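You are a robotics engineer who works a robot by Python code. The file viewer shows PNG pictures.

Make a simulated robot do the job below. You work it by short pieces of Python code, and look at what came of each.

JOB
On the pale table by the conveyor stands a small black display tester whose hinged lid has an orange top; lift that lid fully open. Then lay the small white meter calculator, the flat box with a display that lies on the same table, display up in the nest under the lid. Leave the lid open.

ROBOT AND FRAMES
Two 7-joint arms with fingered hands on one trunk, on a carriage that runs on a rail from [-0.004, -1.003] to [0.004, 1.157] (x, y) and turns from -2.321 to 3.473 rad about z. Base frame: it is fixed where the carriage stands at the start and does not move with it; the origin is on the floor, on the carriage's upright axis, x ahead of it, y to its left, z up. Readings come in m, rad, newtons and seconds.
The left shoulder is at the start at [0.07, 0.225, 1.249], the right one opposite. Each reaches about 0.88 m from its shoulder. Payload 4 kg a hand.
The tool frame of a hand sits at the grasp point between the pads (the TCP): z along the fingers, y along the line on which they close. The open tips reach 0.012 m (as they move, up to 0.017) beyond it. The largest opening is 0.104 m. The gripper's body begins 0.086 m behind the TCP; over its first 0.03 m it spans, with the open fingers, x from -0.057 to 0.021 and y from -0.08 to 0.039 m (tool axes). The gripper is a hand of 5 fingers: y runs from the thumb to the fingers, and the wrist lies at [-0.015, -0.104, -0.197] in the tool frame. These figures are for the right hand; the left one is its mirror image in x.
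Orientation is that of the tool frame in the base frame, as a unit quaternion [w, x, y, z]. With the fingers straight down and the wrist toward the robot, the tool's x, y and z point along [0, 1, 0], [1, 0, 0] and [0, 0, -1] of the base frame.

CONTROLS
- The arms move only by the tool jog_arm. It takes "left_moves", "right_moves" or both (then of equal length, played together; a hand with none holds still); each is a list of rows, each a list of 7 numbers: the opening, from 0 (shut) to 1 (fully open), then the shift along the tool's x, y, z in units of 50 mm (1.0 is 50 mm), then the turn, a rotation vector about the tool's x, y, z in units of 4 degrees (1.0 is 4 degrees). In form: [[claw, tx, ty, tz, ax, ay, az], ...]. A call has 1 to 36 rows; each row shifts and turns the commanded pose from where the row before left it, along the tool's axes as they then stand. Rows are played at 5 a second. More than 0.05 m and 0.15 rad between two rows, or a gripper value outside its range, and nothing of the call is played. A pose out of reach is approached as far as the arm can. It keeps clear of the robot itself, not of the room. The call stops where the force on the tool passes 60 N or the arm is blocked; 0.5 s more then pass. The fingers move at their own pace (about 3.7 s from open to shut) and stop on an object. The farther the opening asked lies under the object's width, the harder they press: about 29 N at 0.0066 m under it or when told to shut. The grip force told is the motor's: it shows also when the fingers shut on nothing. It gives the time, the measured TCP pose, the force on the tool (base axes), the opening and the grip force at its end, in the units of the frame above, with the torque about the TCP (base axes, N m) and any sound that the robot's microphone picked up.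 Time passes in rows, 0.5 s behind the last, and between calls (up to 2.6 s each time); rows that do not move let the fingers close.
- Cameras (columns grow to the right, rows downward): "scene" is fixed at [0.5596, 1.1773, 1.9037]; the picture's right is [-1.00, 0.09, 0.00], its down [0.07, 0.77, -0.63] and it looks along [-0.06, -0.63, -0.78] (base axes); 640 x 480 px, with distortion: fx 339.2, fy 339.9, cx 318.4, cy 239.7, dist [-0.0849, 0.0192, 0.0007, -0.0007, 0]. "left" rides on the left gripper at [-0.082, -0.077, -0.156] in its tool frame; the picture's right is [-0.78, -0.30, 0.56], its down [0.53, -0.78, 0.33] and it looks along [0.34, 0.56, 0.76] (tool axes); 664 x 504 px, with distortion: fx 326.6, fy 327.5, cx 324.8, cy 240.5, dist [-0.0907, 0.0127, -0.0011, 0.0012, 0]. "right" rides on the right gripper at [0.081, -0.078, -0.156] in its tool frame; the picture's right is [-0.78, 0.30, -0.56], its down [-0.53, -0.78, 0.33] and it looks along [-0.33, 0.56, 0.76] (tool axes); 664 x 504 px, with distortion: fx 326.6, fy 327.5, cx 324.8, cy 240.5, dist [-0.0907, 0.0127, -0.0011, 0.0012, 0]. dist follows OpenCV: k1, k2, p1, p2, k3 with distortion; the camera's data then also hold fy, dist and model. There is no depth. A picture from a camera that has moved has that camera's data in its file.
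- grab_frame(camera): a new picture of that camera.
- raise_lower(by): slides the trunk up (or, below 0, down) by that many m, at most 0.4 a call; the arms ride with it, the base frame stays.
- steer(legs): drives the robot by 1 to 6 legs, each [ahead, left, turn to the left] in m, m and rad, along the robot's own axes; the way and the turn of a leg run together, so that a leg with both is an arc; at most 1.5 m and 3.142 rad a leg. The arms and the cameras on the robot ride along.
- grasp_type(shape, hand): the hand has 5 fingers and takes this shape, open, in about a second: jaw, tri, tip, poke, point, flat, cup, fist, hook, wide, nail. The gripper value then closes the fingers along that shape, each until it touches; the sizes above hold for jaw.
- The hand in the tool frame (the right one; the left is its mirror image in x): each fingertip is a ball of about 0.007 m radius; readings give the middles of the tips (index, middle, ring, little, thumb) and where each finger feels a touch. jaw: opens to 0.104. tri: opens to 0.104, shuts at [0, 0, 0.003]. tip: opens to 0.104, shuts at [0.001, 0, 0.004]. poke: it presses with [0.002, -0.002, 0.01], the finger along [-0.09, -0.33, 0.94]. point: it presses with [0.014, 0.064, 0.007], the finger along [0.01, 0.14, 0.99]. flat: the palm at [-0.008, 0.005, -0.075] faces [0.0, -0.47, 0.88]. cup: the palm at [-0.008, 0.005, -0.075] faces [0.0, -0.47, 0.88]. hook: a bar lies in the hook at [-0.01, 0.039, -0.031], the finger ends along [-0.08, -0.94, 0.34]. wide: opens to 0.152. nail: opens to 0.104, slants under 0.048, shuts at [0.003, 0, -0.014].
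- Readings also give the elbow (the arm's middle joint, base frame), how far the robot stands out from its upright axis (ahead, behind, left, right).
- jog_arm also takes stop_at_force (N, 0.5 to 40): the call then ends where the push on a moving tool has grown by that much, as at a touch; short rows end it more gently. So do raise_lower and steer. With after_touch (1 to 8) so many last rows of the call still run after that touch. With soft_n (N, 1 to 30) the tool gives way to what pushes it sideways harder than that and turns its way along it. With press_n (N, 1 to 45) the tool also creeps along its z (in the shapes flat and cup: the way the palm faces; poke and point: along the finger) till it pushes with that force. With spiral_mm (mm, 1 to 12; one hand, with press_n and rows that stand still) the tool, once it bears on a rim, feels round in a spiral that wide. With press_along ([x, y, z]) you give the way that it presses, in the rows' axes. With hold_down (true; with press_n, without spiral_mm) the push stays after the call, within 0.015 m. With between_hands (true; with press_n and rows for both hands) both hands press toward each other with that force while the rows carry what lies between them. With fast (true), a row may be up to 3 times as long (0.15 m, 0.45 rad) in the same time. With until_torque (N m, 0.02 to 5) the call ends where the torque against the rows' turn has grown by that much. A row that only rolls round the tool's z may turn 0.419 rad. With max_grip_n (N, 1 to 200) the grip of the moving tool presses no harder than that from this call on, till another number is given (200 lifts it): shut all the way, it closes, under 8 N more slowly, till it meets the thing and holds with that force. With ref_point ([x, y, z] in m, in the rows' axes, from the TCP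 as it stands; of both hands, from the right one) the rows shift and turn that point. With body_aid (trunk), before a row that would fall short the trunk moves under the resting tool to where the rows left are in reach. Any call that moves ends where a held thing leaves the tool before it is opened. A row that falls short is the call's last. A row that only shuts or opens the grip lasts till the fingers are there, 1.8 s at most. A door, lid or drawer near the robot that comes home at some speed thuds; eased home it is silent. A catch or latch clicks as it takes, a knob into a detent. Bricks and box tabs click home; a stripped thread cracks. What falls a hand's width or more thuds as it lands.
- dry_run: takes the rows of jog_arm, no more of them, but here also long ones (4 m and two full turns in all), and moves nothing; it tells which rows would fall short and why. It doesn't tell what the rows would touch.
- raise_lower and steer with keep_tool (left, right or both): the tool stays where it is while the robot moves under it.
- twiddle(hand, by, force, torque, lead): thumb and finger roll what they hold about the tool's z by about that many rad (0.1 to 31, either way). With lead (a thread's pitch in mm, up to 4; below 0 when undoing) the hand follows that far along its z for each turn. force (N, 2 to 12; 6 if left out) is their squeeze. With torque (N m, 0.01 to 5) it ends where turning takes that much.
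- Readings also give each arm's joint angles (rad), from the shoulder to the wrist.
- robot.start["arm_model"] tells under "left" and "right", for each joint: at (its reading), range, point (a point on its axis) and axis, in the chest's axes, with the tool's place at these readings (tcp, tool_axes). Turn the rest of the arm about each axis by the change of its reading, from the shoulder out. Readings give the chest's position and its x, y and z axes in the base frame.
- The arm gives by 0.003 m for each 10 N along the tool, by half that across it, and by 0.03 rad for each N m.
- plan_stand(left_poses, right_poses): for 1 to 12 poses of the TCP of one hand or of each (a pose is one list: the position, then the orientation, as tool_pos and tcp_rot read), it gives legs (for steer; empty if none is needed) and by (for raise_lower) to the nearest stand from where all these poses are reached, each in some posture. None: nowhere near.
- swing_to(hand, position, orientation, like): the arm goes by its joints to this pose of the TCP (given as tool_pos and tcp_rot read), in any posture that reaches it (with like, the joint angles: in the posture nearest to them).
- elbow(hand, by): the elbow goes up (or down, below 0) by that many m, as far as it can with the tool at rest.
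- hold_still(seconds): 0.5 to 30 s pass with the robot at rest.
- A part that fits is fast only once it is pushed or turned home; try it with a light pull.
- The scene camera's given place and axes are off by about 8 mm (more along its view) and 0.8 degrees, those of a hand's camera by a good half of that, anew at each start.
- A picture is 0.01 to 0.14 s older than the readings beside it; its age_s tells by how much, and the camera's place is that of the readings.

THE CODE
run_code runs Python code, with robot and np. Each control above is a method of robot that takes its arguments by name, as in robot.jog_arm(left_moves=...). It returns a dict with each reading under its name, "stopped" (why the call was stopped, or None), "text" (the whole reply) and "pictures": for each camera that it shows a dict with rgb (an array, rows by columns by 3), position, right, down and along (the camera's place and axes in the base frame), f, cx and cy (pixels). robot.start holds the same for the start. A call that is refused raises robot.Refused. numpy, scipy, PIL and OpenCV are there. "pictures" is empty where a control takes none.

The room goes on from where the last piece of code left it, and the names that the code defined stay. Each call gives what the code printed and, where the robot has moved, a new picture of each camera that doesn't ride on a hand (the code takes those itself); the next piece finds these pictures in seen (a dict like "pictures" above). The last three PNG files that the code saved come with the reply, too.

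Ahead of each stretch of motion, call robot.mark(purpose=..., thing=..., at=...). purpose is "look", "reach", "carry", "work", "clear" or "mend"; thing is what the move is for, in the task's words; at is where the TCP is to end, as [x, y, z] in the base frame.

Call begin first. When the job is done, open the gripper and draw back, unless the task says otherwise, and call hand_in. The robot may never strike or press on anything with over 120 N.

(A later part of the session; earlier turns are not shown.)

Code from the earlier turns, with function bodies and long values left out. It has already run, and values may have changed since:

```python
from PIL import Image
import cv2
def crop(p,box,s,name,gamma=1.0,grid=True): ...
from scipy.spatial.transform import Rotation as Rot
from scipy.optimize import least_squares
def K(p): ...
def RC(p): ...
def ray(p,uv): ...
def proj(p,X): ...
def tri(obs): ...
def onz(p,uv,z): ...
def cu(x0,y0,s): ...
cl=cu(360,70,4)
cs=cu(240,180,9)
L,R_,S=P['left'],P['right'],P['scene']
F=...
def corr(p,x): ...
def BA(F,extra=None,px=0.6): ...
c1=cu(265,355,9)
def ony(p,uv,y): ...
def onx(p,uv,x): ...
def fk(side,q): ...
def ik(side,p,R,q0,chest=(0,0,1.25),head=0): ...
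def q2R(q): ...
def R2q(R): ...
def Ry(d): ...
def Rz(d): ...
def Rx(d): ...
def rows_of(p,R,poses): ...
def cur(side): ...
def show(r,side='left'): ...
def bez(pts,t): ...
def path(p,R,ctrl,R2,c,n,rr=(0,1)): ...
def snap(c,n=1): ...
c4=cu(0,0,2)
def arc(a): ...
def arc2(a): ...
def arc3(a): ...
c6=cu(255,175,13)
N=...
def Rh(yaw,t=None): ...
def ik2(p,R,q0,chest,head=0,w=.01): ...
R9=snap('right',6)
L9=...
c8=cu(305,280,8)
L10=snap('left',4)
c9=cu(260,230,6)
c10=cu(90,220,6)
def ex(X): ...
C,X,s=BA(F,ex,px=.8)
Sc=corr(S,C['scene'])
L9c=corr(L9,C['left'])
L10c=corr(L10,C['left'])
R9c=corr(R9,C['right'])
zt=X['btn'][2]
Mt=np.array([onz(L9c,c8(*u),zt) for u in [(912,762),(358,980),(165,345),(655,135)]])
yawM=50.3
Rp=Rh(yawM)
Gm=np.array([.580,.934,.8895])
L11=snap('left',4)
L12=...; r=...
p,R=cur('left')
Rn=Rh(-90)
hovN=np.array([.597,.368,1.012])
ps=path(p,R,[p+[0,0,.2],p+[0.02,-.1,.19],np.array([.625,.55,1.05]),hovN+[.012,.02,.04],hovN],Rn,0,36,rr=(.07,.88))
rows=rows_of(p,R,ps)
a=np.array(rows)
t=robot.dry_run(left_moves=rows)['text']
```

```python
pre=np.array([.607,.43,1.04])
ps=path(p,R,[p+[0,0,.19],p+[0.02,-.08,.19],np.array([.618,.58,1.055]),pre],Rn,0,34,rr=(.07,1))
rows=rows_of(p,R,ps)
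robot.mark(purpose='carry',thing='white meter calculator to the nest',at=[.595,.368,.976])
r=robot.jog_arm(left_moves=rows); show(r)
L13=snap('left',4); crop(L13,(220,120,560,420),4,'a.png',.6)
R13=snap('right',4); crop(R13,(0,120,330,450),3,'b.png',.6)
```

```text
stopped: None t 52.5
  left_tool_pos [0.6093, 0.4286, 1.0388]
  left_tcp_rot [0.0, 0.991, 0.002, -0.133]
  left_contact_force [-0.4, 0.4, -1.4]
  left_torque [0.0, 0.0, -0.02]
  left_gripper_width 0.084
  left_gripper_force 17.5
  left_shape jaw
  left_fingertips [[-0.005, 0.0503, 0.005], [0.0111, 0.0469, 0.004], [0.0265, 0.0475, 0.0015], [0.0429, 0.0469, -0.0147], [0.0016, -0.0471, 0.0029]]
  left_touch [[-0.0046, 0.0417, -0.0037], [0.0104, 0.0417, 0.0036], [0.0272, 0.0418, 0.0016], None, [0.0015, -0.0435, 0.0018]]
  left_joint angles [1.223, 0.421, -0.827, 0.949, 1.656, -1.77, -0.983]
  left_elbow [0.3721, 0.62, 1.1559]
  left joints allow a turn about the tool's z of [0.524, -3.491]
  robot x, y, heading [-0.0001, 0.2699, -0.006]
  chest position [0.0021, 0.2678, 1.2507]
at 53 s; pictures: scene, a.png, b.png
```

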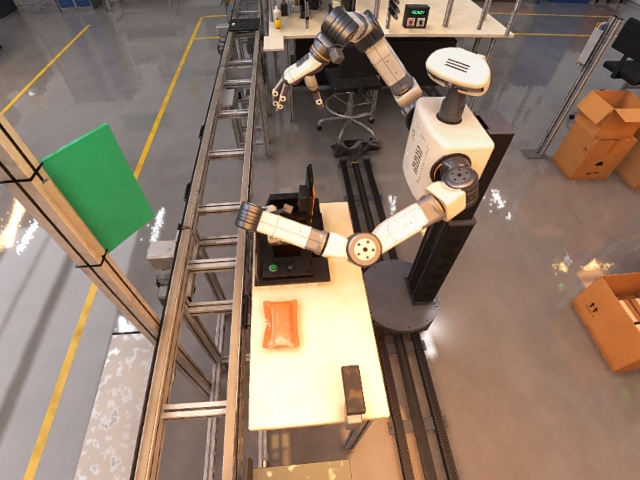

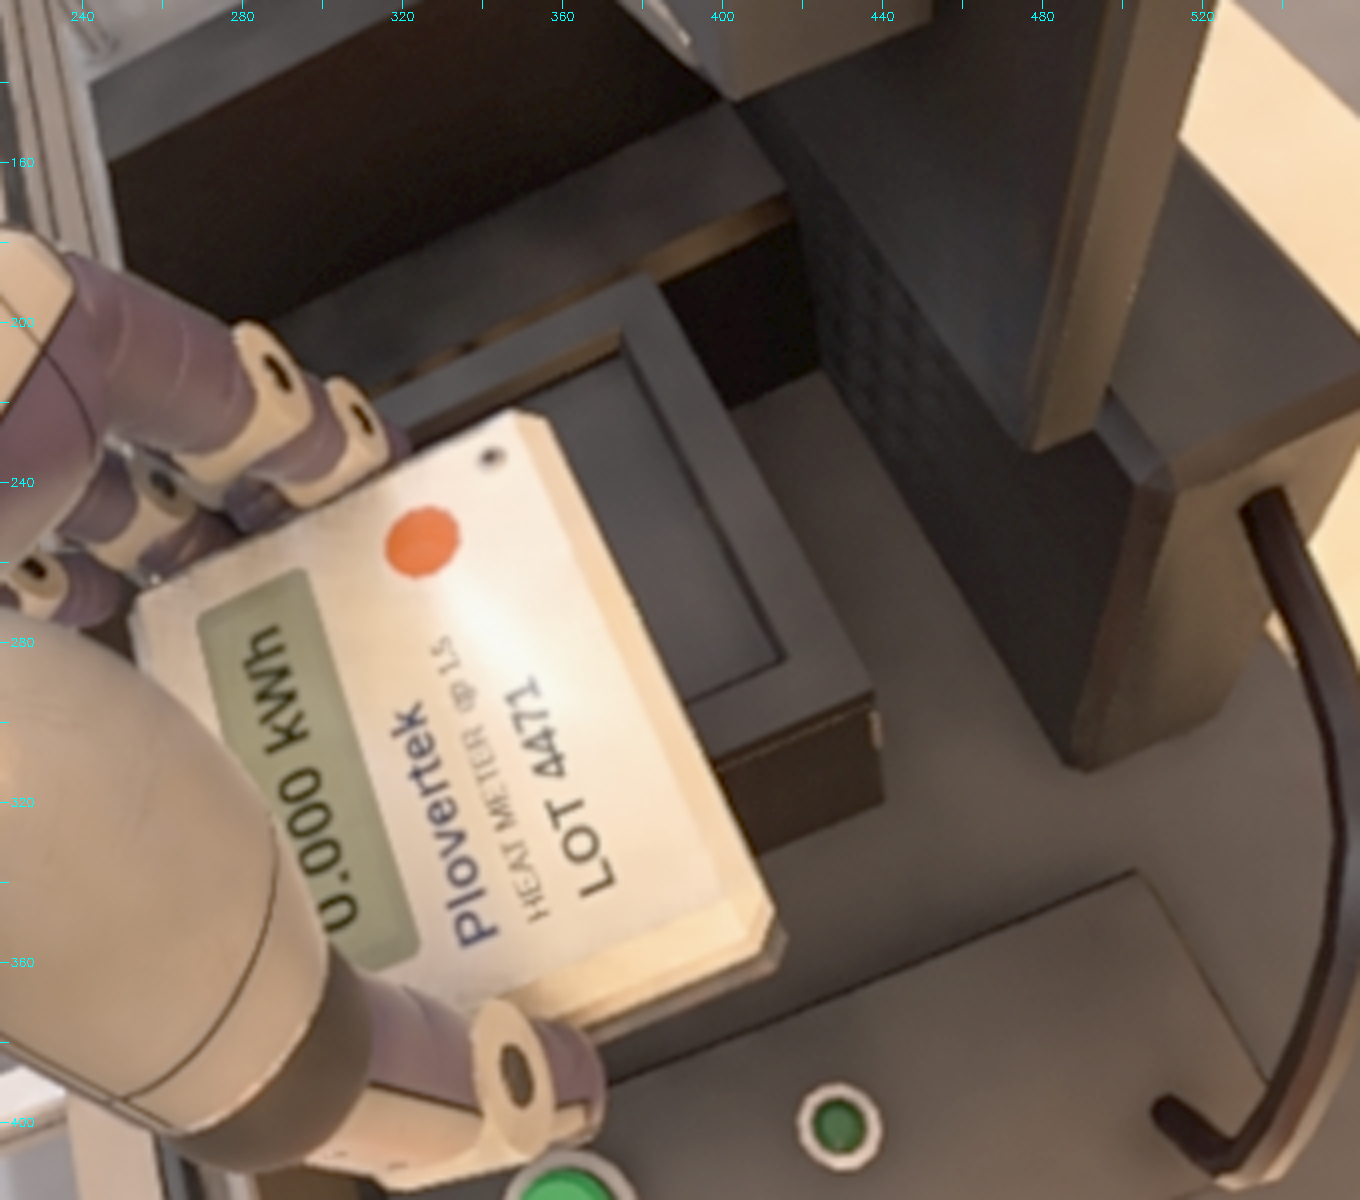

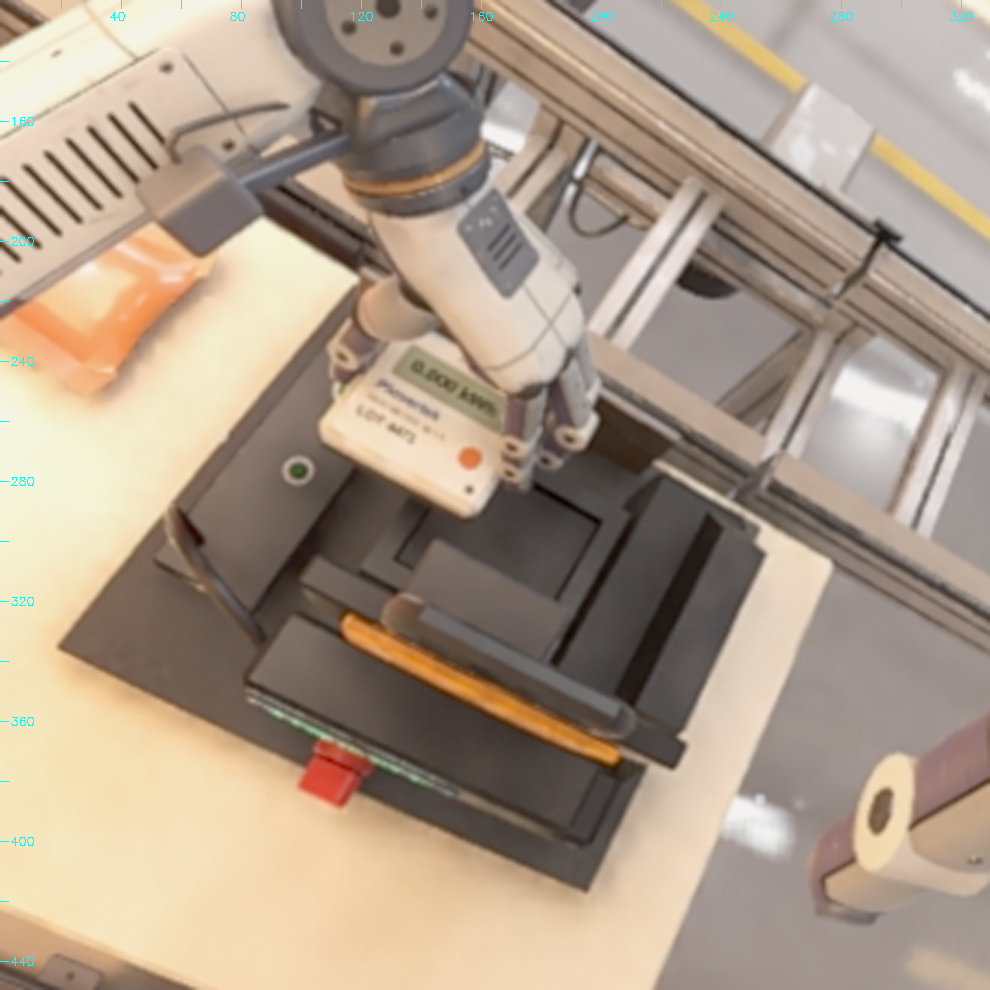

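```python
c11=cu(220,190,5); c13=cu(220,120,4); cR=cu(0,120,3)
F['btn'].append((L11,c11(531,333))); F['dot'].append((L11,c11(616,229)))
F['d1'].append((L11,c11(535,858))); F['d2'].append((L11,c11(383,360)))
F['p--']=F['p--']+[(L13,c13(620,330))]; F['p-+'].append((L13,c13(789,659)))
F['n--']=F['n--']+[(L13,c13(649,272))]; F['n-+'].append((L13,c13(875,692))); F['key'].append((L13,c13(839,1126)))
F['btnH']=[(L13,c13(422,541)),(R13,cR(470,457))]; F['dotH']=[(L13,c13(491,459)),(R13,cR(469,489))]
C,X,s=BA(F,ex,px=.8)
print(C,s.cost)
for k in ['btn','dot','d1','d2','p++','p+-','p-+','p--','n+-','n--','n-+','btnH','dotH','table++','key']:
    print(k,X[k],[tuple((proj(corr(p,C[p['name']]),X[k])[0]-uv).round(1).tolist()) for p,uv in F[k]])
L9c,L11c,L12c,L13c=[corr(q,C['left']) for q in (L9,L11,L12,L13)]; R13c=corr(R13,C['right'])
zt=X['btn'][2]
def ortho(p,O,Rm,half=.06,n=720):
    g=(np.arange(n)+.5)/n*2*half-half; U,V=np.meshgrid(g,-g)
    W=O+U.reshape(-1,1)*Rm[:,0]+V.reshape(-1,1)*Rm[:,1]
    uv=proj(p,W).reshape(n,n,2).astype(np.float32)
    return cv2.remap(p['rgb'],uv[...,0],uv[...,1],cv2.INTER_CUBIC)
Om=np.array([.5798,.9342,zt]); Rm=Rz(50.3)
ims=[]
for q in (L9c,L11c):
    im=((ortho(q,Om,Rm)/255.)**3*255).astype(np.uint8)
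    cv2.rectangle(im,(360-234,360-198),(360+234,360+198),(0,0,255),1); ims.append(im)
Image.fromarray(np.hstack(ims)).save('a.png')
```

```text
{'scene': array([ 0.0066,  0.0008,  0.0006, -0.0026,  0.0064, -0.0075]), 'left': array([ 0.0012,  0.0021,  0.0039,  0.0068, -0.0066, -0.0062]), 'right': array([ 0.0002, -0.0013, -0.0015,  0.0078, -0.0029, -0.0067])} 30.64320838083554
btn [0.6028 0.9446 0.8986] [(0.8, -0.0), (-0.8, -0.0), (0.2, 0.0), (0.2, 0.0)]
dot [0.6187 0.942  0.8986] [(0.9, -0.1), (-1.1, 0.2), (0.1, 0.0), (0.3, -0.1)]
d1 [0.5536 0.9128 0.8986] [(1.4, -0.4), (-1.3, 0.1), (0.2, 0.1)]
d2 [0.5924 0.96   0.8986] [(0.7, -0.3), (-0.9, 0.1), (0.3, 0.1)]
p++ [0.6321 0.4129 0.9588] [(-0.4, 0.3), (-0.7, 0.2), (0.3, -0.1)]
p+- [0.6321 0.323  0.9588] [(-0.2, 0.2), (-0.4, 0.9), (0.4, 0.1)]
p-+ [0.5535 0.4123 0.9588] [(-0.4, -0.2), (-0.0, 0.5), (-0.0, 0.2)]
p-- [0.5536 0.3223 0.9588] [(-0.2, 0.5), (-0.5, 0.4), (-0.2, 0.0)]
n+- [0.6445 0.3106 0.9588] [(-0.1, 0.2), (-0.0, -0.2), (0.0, -0.2)]
n-- [0.5414 0.3102 0.9587] [(-0.7, 0.2), (-0.4, -0.8), (-0.3, -0.0)]
n-+ [0.5417 0.4249 0.9588] [(0.0, -0.3), (-0.3, 0.4), (0.1, -0.2)]
btnH [0.5988 0.4073 1.0463] [(-0.0, 0.0), (-0.1, 0.1)]
dotH [0.585  0.399  1.0456] [(0.1, -0.0), (0.1, -0.1)]
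table++ [0.7212 0.9957 0.8624] [(-0.3, -0.1), (-0.2, -0.6)]
key [0.5825 0.488  0.9051] [(-0.2, -0.2), (-0.2, -0.0), (0.2, 0.4), (0.1, 0.1)]
at 53 s; pictures: a.png
```

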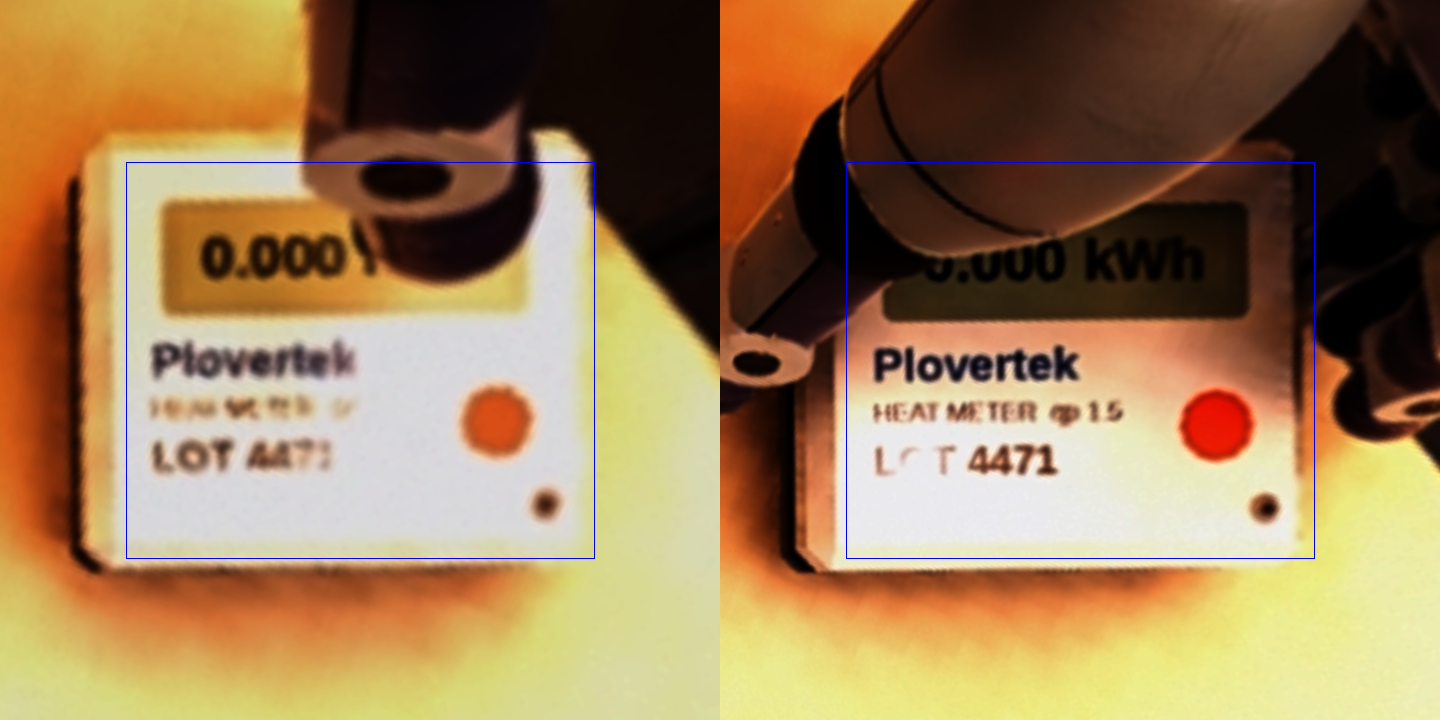

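```python
g=robot.grab_frame(camera='left'); print({k:v for k,v in g.items() if k in('left_tool_pos','left_tcp_rot')}, L13['position'],g['pictures']['left']['position'])
Om2=Om+Rm@[-.0024,.0025,0]
T=ortho(L11c,Om2,Rm)
def meter_pose(pc,O,Rm_):
    I=ortho(pc,O,Rm_)
    def prep(a):
        a=a[...,2].astype(np.float32); return cv2.GaussianBlur(a,(0,0),2)/cv2.GaussianBlur(a,(0,0),18)
    A,B_=prep(T),prep(I); obj=[];img=[]
    for (x,y,h) in [(511,441,48),(559,522,24),(200,380,32),(340,380,32),(320,473,32),(460,275,36),(385,427,26),(330,285,25)]:
        m=cv2.matchTemplate(B_[y-h-30:y+h+30,x-h-30:x+h+30],A[y-h:y+h,x-h:x+h],cv2.TM_CCOEFF_NORMED); _,v,_,l=cv2.minMaxLoc(m)
        if v<.6: continue
        f=lambda x,y:np.array([(x-360)/6000,(360-y)/6000,0])
        obj.append(f(x,y)); img.append(proj(pc,O+Rm_@f(x+l[0]-30,y+l[1]-30))[0])
    obj=np.array(obj);img=np.array(img)
    def res(x): return np.r_[(proj(pc,O+x[:3]+obj@(Rot.from_rotvec(x[3:]).as_matrix()@Rm_).T)-img).ravel()/.25,x[2]/.002,x[3:5]/.04]
    s=least_squares(res,np.zeros(6)); print(len(obj),O+s.x[:3],np.degrees(s.x[3:]),s.cost)
    return O+s.x[:3],s.x[3:],I
Oh,rv,I=meter_pose(L13c,np.array([.6122,.4325,1.0463]),Rz(-90))
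Pc=np.mean([X[k] for k in ['p++','p+-','p-+','p--']],0); print(Pc)
J=((ortho(L13c,Pc,Rz(-90))/255.)**.45*255).astype(np.uint8); cv2.rectangle(J,(360-270,360-234),(360+270,360+234),(255,0,0),1)
cv2.rectangle(I,(360-231,360-198),(360+231,360+198),(0,0,255),1)
Image.fromarray(np.hstack([I,J])).save('a.png')
print('floor',ony(L13c,c13(618,353),X['p--'][1]))
```

```text
{} [0.5709 0.5076 1.2095] [0.5709 0.5076 1.2095]
8 [0.6123 0.4318 1.0451] [ 0.0022 -0.3256  0.1008] 2.840415155375593
[0.5928 0.3676 0.9588]
floor [0.5558 0.3223 0.9509]
at 53 s; pictures: a.png
```

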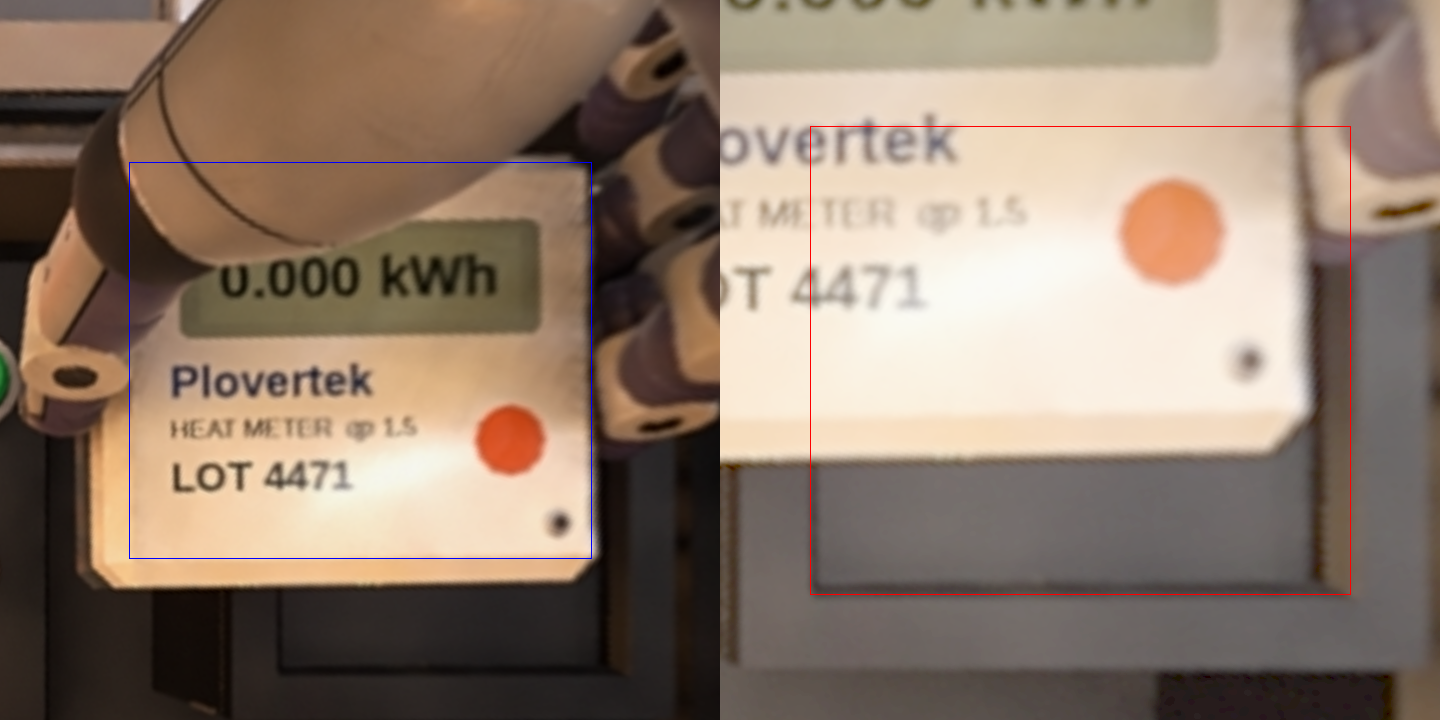

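```python
p=np.array([.6093,.4303,1.0378]); R=cur('left')[1]
tg=p+[-.0190,-.0642,-.042]; R2=Rz(-.7)@R
rows=rows_of(p,R,path(p,R,[tg+[.002,.008,.035],tg],R2,0,11))
t=robot.dry_run(left_moves=rows+rows_of(tg,R2,[(tg-[0,0,.025],R2,0)]))['text']; print(t)
if t.startswith('every'):
    r=robot.jog_arm(left_moves=rows,stop_at_force=6); show(r); print(tg)
    L14=snap('left',4); crop(L14,(220,120,560,420),4,'a.png',.6)
    R14=snap('right',4); crop(R14,(40,160,290,410),4,'b.png',.6)
    L14c=corr(L14,C['left'])
    Oh2,rv,I=meter_pose(L14c,Oh+L14['position']-L13['position'],Rz(-90))
    J=((ortho(L14c,Pc,Rz(-90))/255.)**.45*255).astype(np.uint8); cv2.rectangle(J,(360-270,360-234),(360+270,360+234),(255,0,0),1)
    Image.fromarray(J).save('c.png')
```

```text
every row is in reach
left fingertips at the last pose, as now bent (base frame): [[0.583, 0.315, 0.969], [0.599, 0.318, 0.965], [0.615, 0.318, 0.964], [0.635, 0.318, 0.974], [0.59, 0.412, 0.969]]
stopped: None t 56.5
  left_tool_pos [0.5894, 0.3666, 0.9963]
  left_tcp_rot [-0.001, 0.991, -0.006, -0.133]
  left_contact_force [1.0, -0.1, -1.4]
  left_torque [0.0, 0.03, 0.03]
  left_gripper_width 0.084
  left_gripper_force 17.9
  left_shape jaw
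  left_fingertips [[-0.005, 0.0503, 0.005], [0.0111, 0.0469, 0.004], [0.0282, 0.0473, 0.0004], [0.0429, 0.0469, -0.0147], [-0.0003, -0.0473, 0.0035]]
  left_touch [[-0.0059, 0.0431, -0.0053], [0.0102, 0.0431, 0.004], [0.0272, 0.0416, 0.0005], None, [-0.0001, -0.0421, 0.0021]]
  left_joint angles [1.126, 0.356, -0.848, 1.056, 1.609, -1.669, -0.906]
  left_elbow [0.369, 0.5973, 1.1247]
  left joints allow a turn about the tool's z of [0.698, -3.665]
  robot x, y, heading [-0.0001, 0.2699, -0.006]
  chest position [0.0021, 0.2676, 1.2507]
[0.5903 0.3661 0.9958]
8 [0.5938 0.368  1.0044] [ 0.2546 -0.0088 -0.093 ] 3.2502658431960616
at 57 s; pictures: scene, a.png, b.png, c.png
```

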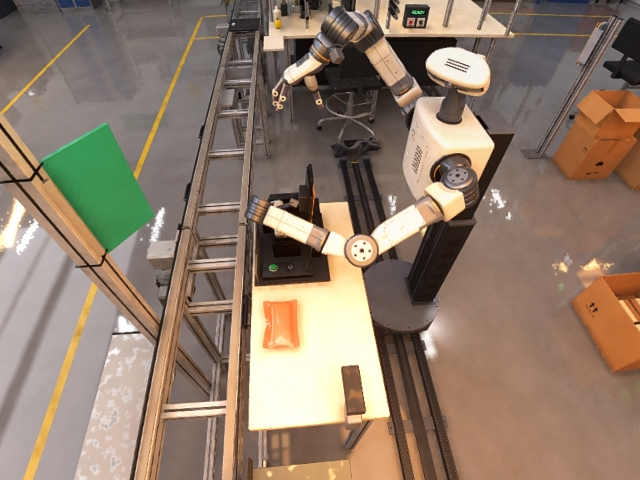

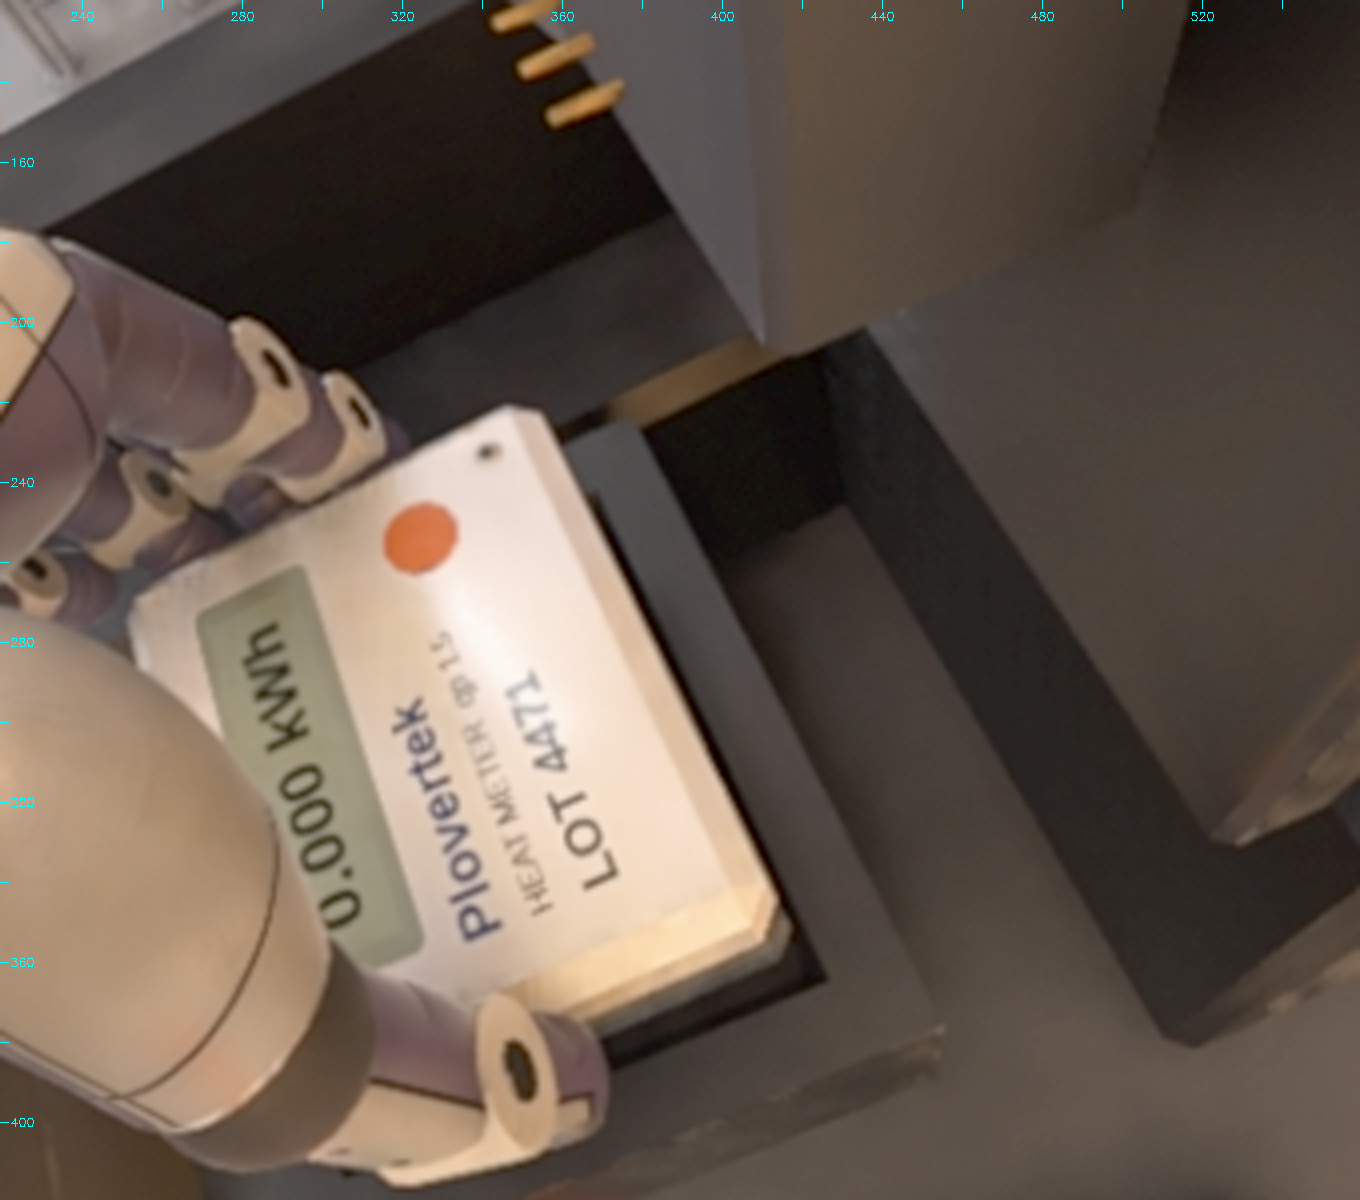

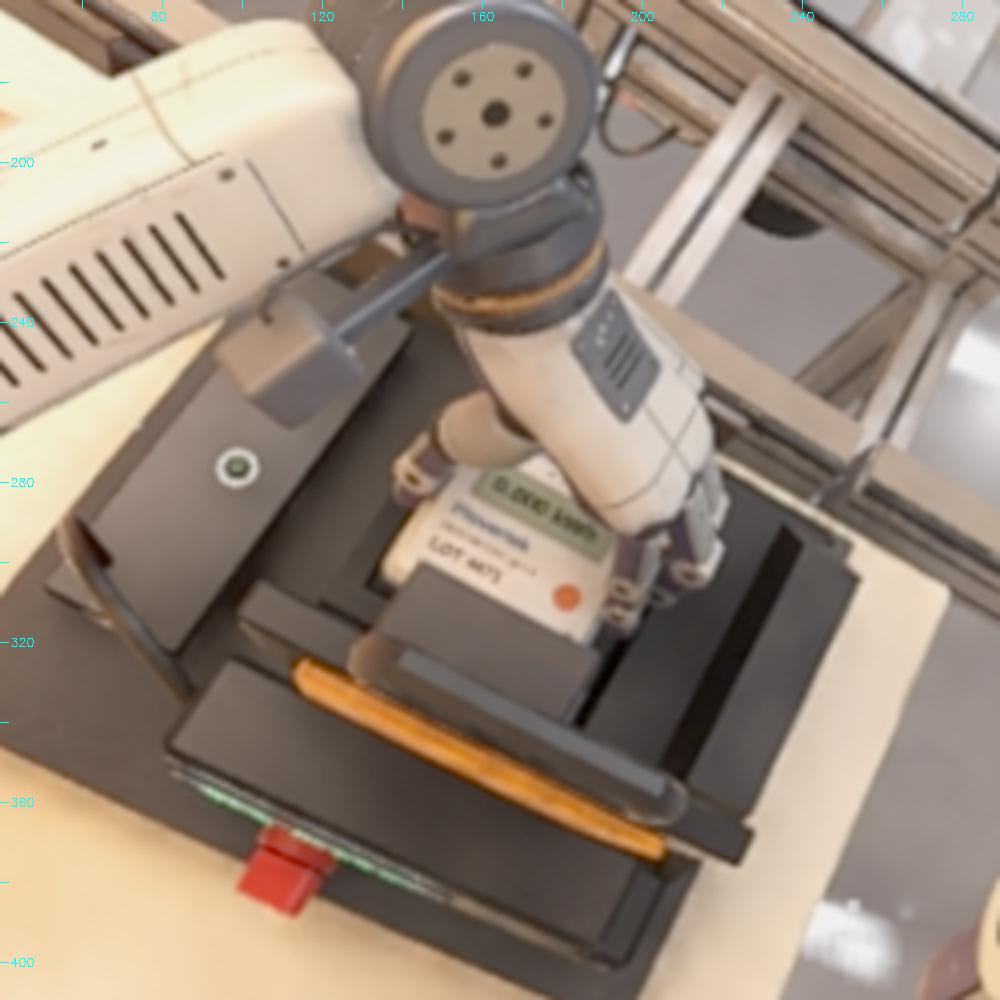

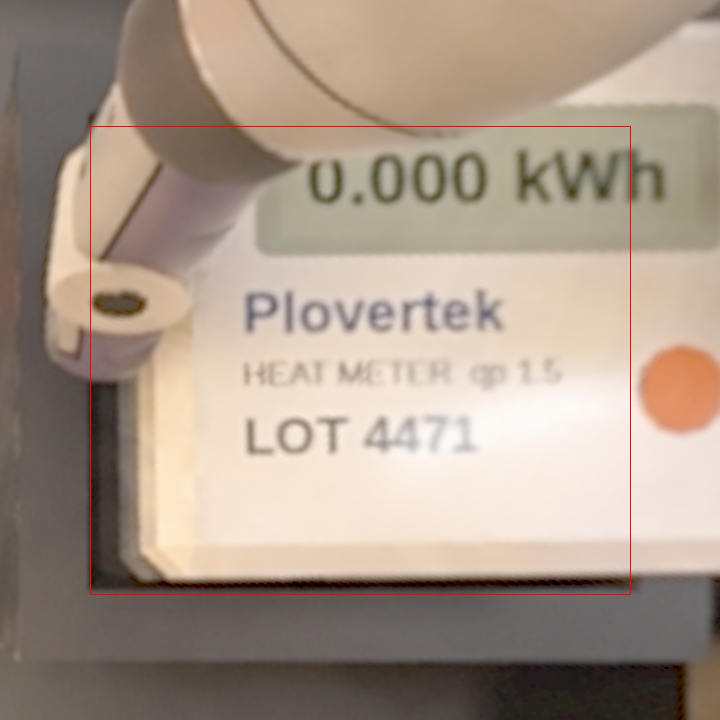

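```python
p,R=cur('left')
ds=np.cumsum([.002,.003,.003,.002,.002,.002]+[.0015]*7)
rows=rows_of(p,R,[(p+[0,0,-d],R,0) for d in ds])
r=robot.jog_arm(left_moves=rows,stop_at_force=4); show(r)
L15=snap('left',4); crop(L15,(220,120,560,420),4,'a.png',.6)
R15=snap('right',4); crop(R15,(40,160,290,410),4,'b.png',.6)
L15c=corr(L15,C['left'])
Oh3,rv,I=meter_pose(L15c,Oh2+L15['position']-L14['position'],Rz(-90))
```

```text
stopped: stopped in row 11 (left hand): the force on the tool changed by as much as was asked; the commanded pose now lies on the row's line, as far along as the tool got t 59.3
  left_tool_pos [0.5895, 0.3658, 0.9793]
  left_tcp_rot [0.001, 0.991, -0.006, -0.132]
  left_contact_force [0.8, 0.0, 0.3]
  left_torque [-0.04, -0.01, -0.03]
  left_gripper_width 0.0839
  left_gripper_force 17.9
  left_shape jaw
  left_fingertips [[-0.005, 0.0503, 0.005], [0.0111, 0.0469, 0.004], [0.0271, 0.0476, 0.0008], [0.0429, 0.0469, -0.0147], [-0.0003, -0.0473, 0.0035]]
  left_touch [[-0.0059, 0.0426, -0.0043], [0.0108, 0.0427, 0.0039], [0.027, 0.0426, 0.002], None, [0.0004, -0.0428, 0.0025]]
  left_joint angles [1.103, 0.351, -0.85, 1.04, 1.597, -1.649, -0.935]
  left_elbow [0.3678, 0.5975, 1.1158]
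  left joints allow a turn about the tool's z of [0.698, -3.491]
  robot x, y, heading [-0.0001, 0.2699, -0.006]
  chest position [0.0019, 0.2676, 1.2506]
  stopped in row 11 (left hand) the force on the tool changed by as much as was asked; the commanded pose now lies on the row's line, as far along as the tool got
8 [0.593  0.3671 0.9862] [ 0.0983  0.336  -0.6004] 5.766274071905991
at 59 s; pictures: scene, a.png, b.png
```

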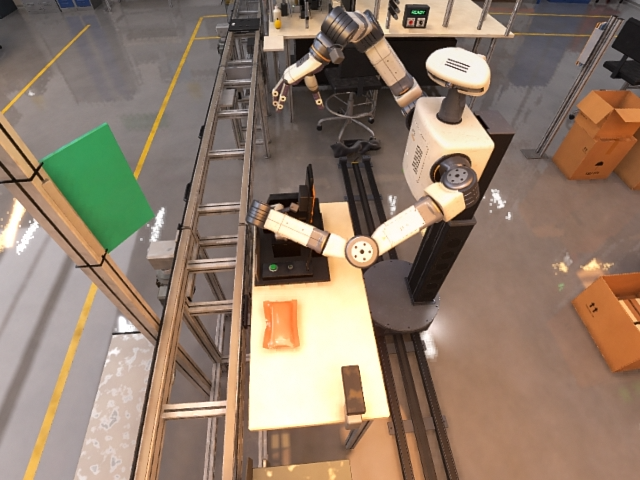

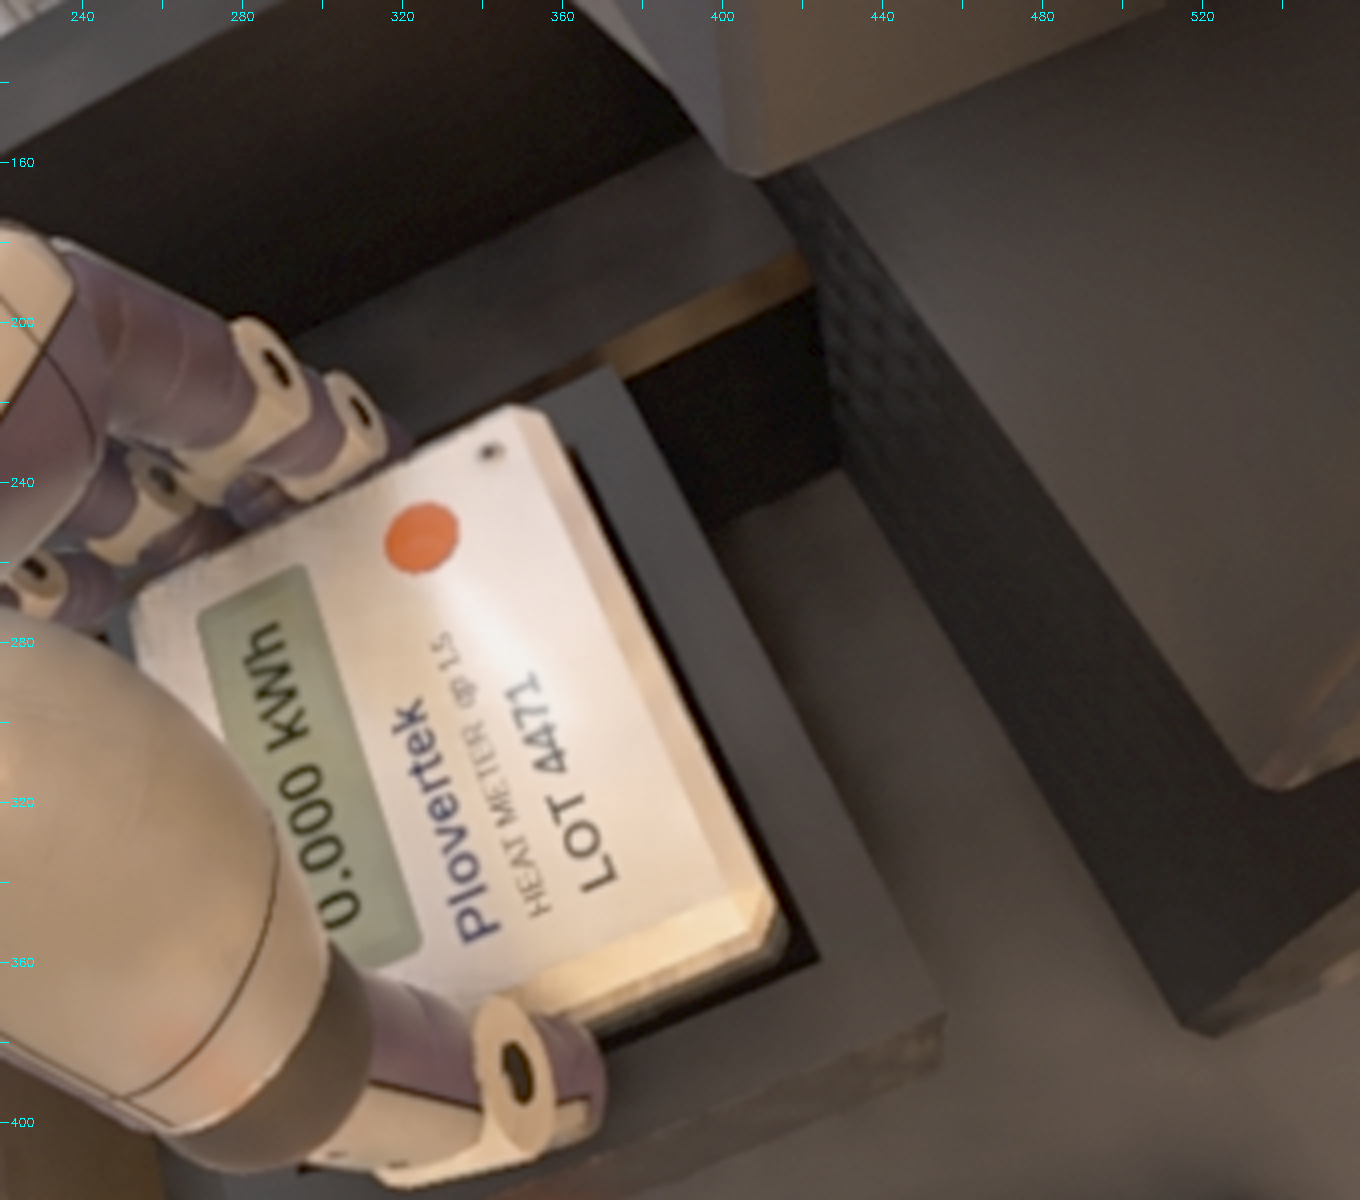

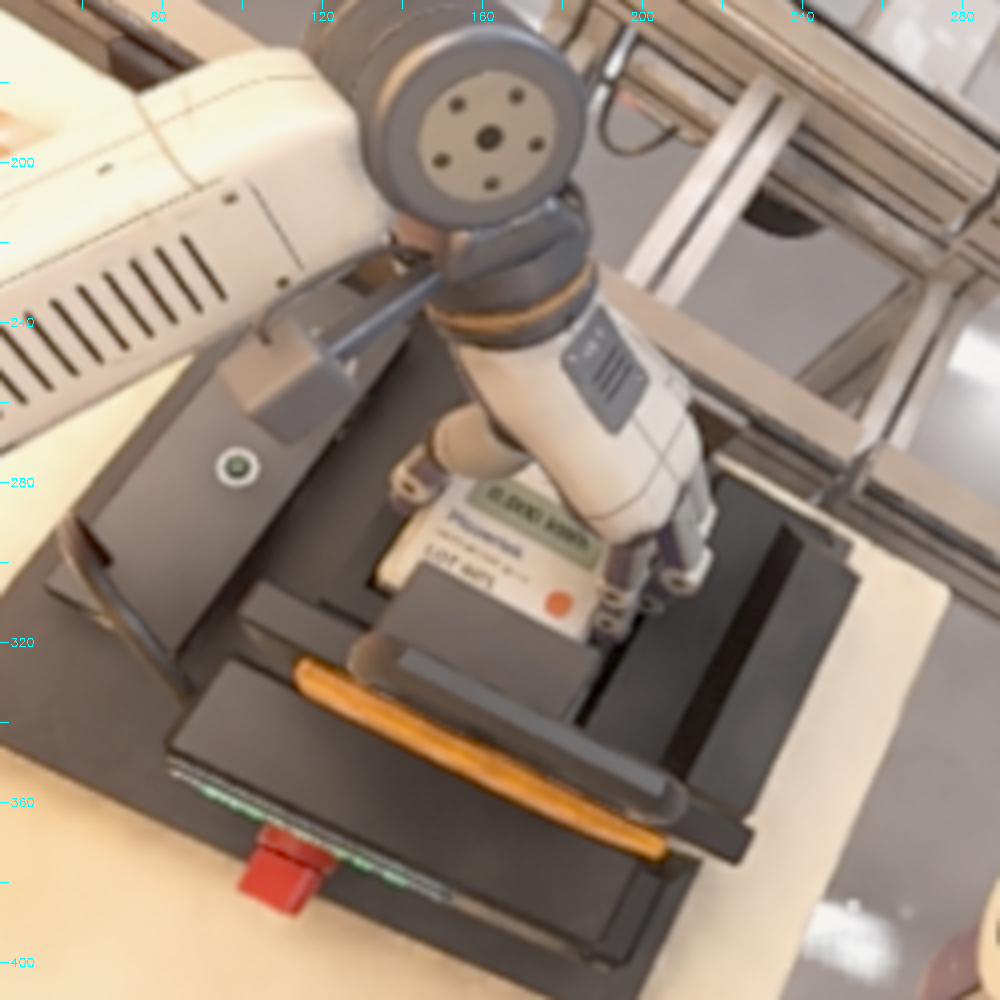

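```python
p,R=cur('left'); end=np.array([.595,.56,1.12])
robot.mark(purpose='clear',thing='white meter calculator in the nest',at=list(map(float,end)))
r=robot.jog_arm(left_moves=[[1,0,0,0,0,0,0]]); show(r)
if 'left_touch' not in r or not any(r['left_touch']):
    ps=path(p,R,[p+[0,0,.07],p+[.012,0,.11],np.array([.605,.45,1.11]),end],R,1,18)
    print(np.array([a for a,_,_ in ps]))
    r=robot.jog_arm(left_moves=rows_of(p,R,ps)); show(r)
L16=snap('left',4); crop(L16,(150,0,600,380),3,'a.png',.6)
R16=snap('right',4); crop(R16,(90,220,260,390),6,'b.png',.5)
S16=snap('scene',4); crop(S16,(220,140,420,440),4,'c.png',.7)
```

```text
stopped: None t 60.7
  left_tool_pos [0.5895, 0.3659, 0.9791]
  left_tcp_rot [-0.001, 0.991, -0.005, -0.133]
  left_contact_force [0.0, -0.4, 0.6]
  left_mean force [0.03, -0.07, 0.23]
  left_torque [-0.02, -0.01, -0.02]
  left_gripper_width 0.0981
  left_gripper_force 0.0
  left_shape jaw
  left_fingertips [[-0.0056, 0.0576, 0.003], [0.0104, 0.0595, 0.0043], [0.0274, 0.0597, 0.0002], [0.0422, 0.0567, -0.0188], [0.0002, -0.0588, 0.0008]]
  left_joint angles [1.103, 0.351, -0.852, 1.04, 1.597, -1.648, -0.934]
  left_elbow [0.3678, 0.5975, 1.1158]
  right_mean force [0.29, 0.24, -0.02]
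  left joints allow a turn about the tool's z of [0.698, -3.491]
  robot x, y, heading [-0.0001, 0.2699, -0.006]
  chest position [0.0019, 0.2676, 1.2507]
[[0.5895 0.3658 0.9818]
 [0.5896 0.3658 0.9889]
 [0.5899 0.366  1.    ]
 [0.5907 0.3666 1.0145]
 [0.5921 0.3689 1.0316]
 [0.5942 0.3746 1.0503]
 [0.5966 0.3862 1.0681]
 [0.5986 0.4034 1.0825]
 [0.5999 0.4238 1.0931]
 [0.6004 0.4456 1.1008]
 [0.6002 0.4675 1.1065]
 [0.5997 0.4885 1.1108]
 [0.5988 0.5079 1.1139]
 [0.5977 0.5251 1.1163]
 [0.5967 0.5395 1.118 ]
 [0.5958 0.5505 1.1191]
 [0.5952 0.5575 1.1198]
 [0.595  0.56   1.12  ]]
stopped: None t 64.6
  left_tool_pos [0.5952, 0.5595, 1.12]
  left_tcp_rot [-0.001, 0.991, -0.005, -0.133]
  left_contact_force [-0.1, -0.1, 0.3]
  left_torque [-0.03, -0.01, -0.03]
  left_gripper_width 0.0979
  left_gripper_force 0.1
  left_shape jaw
  left_fingertips [[-0.0056, 0.0576, 0.003], [0.0104, 0.0595, 0.0043], [0.0274, 0.0597, 0.0002], [0.0422, 0.0567, -0.0188], [-0.001, -0.0595, 0.0015]]
  left_joint angles [1.426, 0.635, -0.969, 0.857, 1.859, -1.944, -1.121]
  left_elbow [0.3521, 0.6814, 1.2218]
  left joints allow a turn about the tool's z of [0.175, -3.665]
  robot x, y, heading [-0.0001, 0.2699, -0.006]
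  chest position [0.002, 0.2677, 1.2506]
at 66 s; pictures: scene, a.png, b.png, c.png
```

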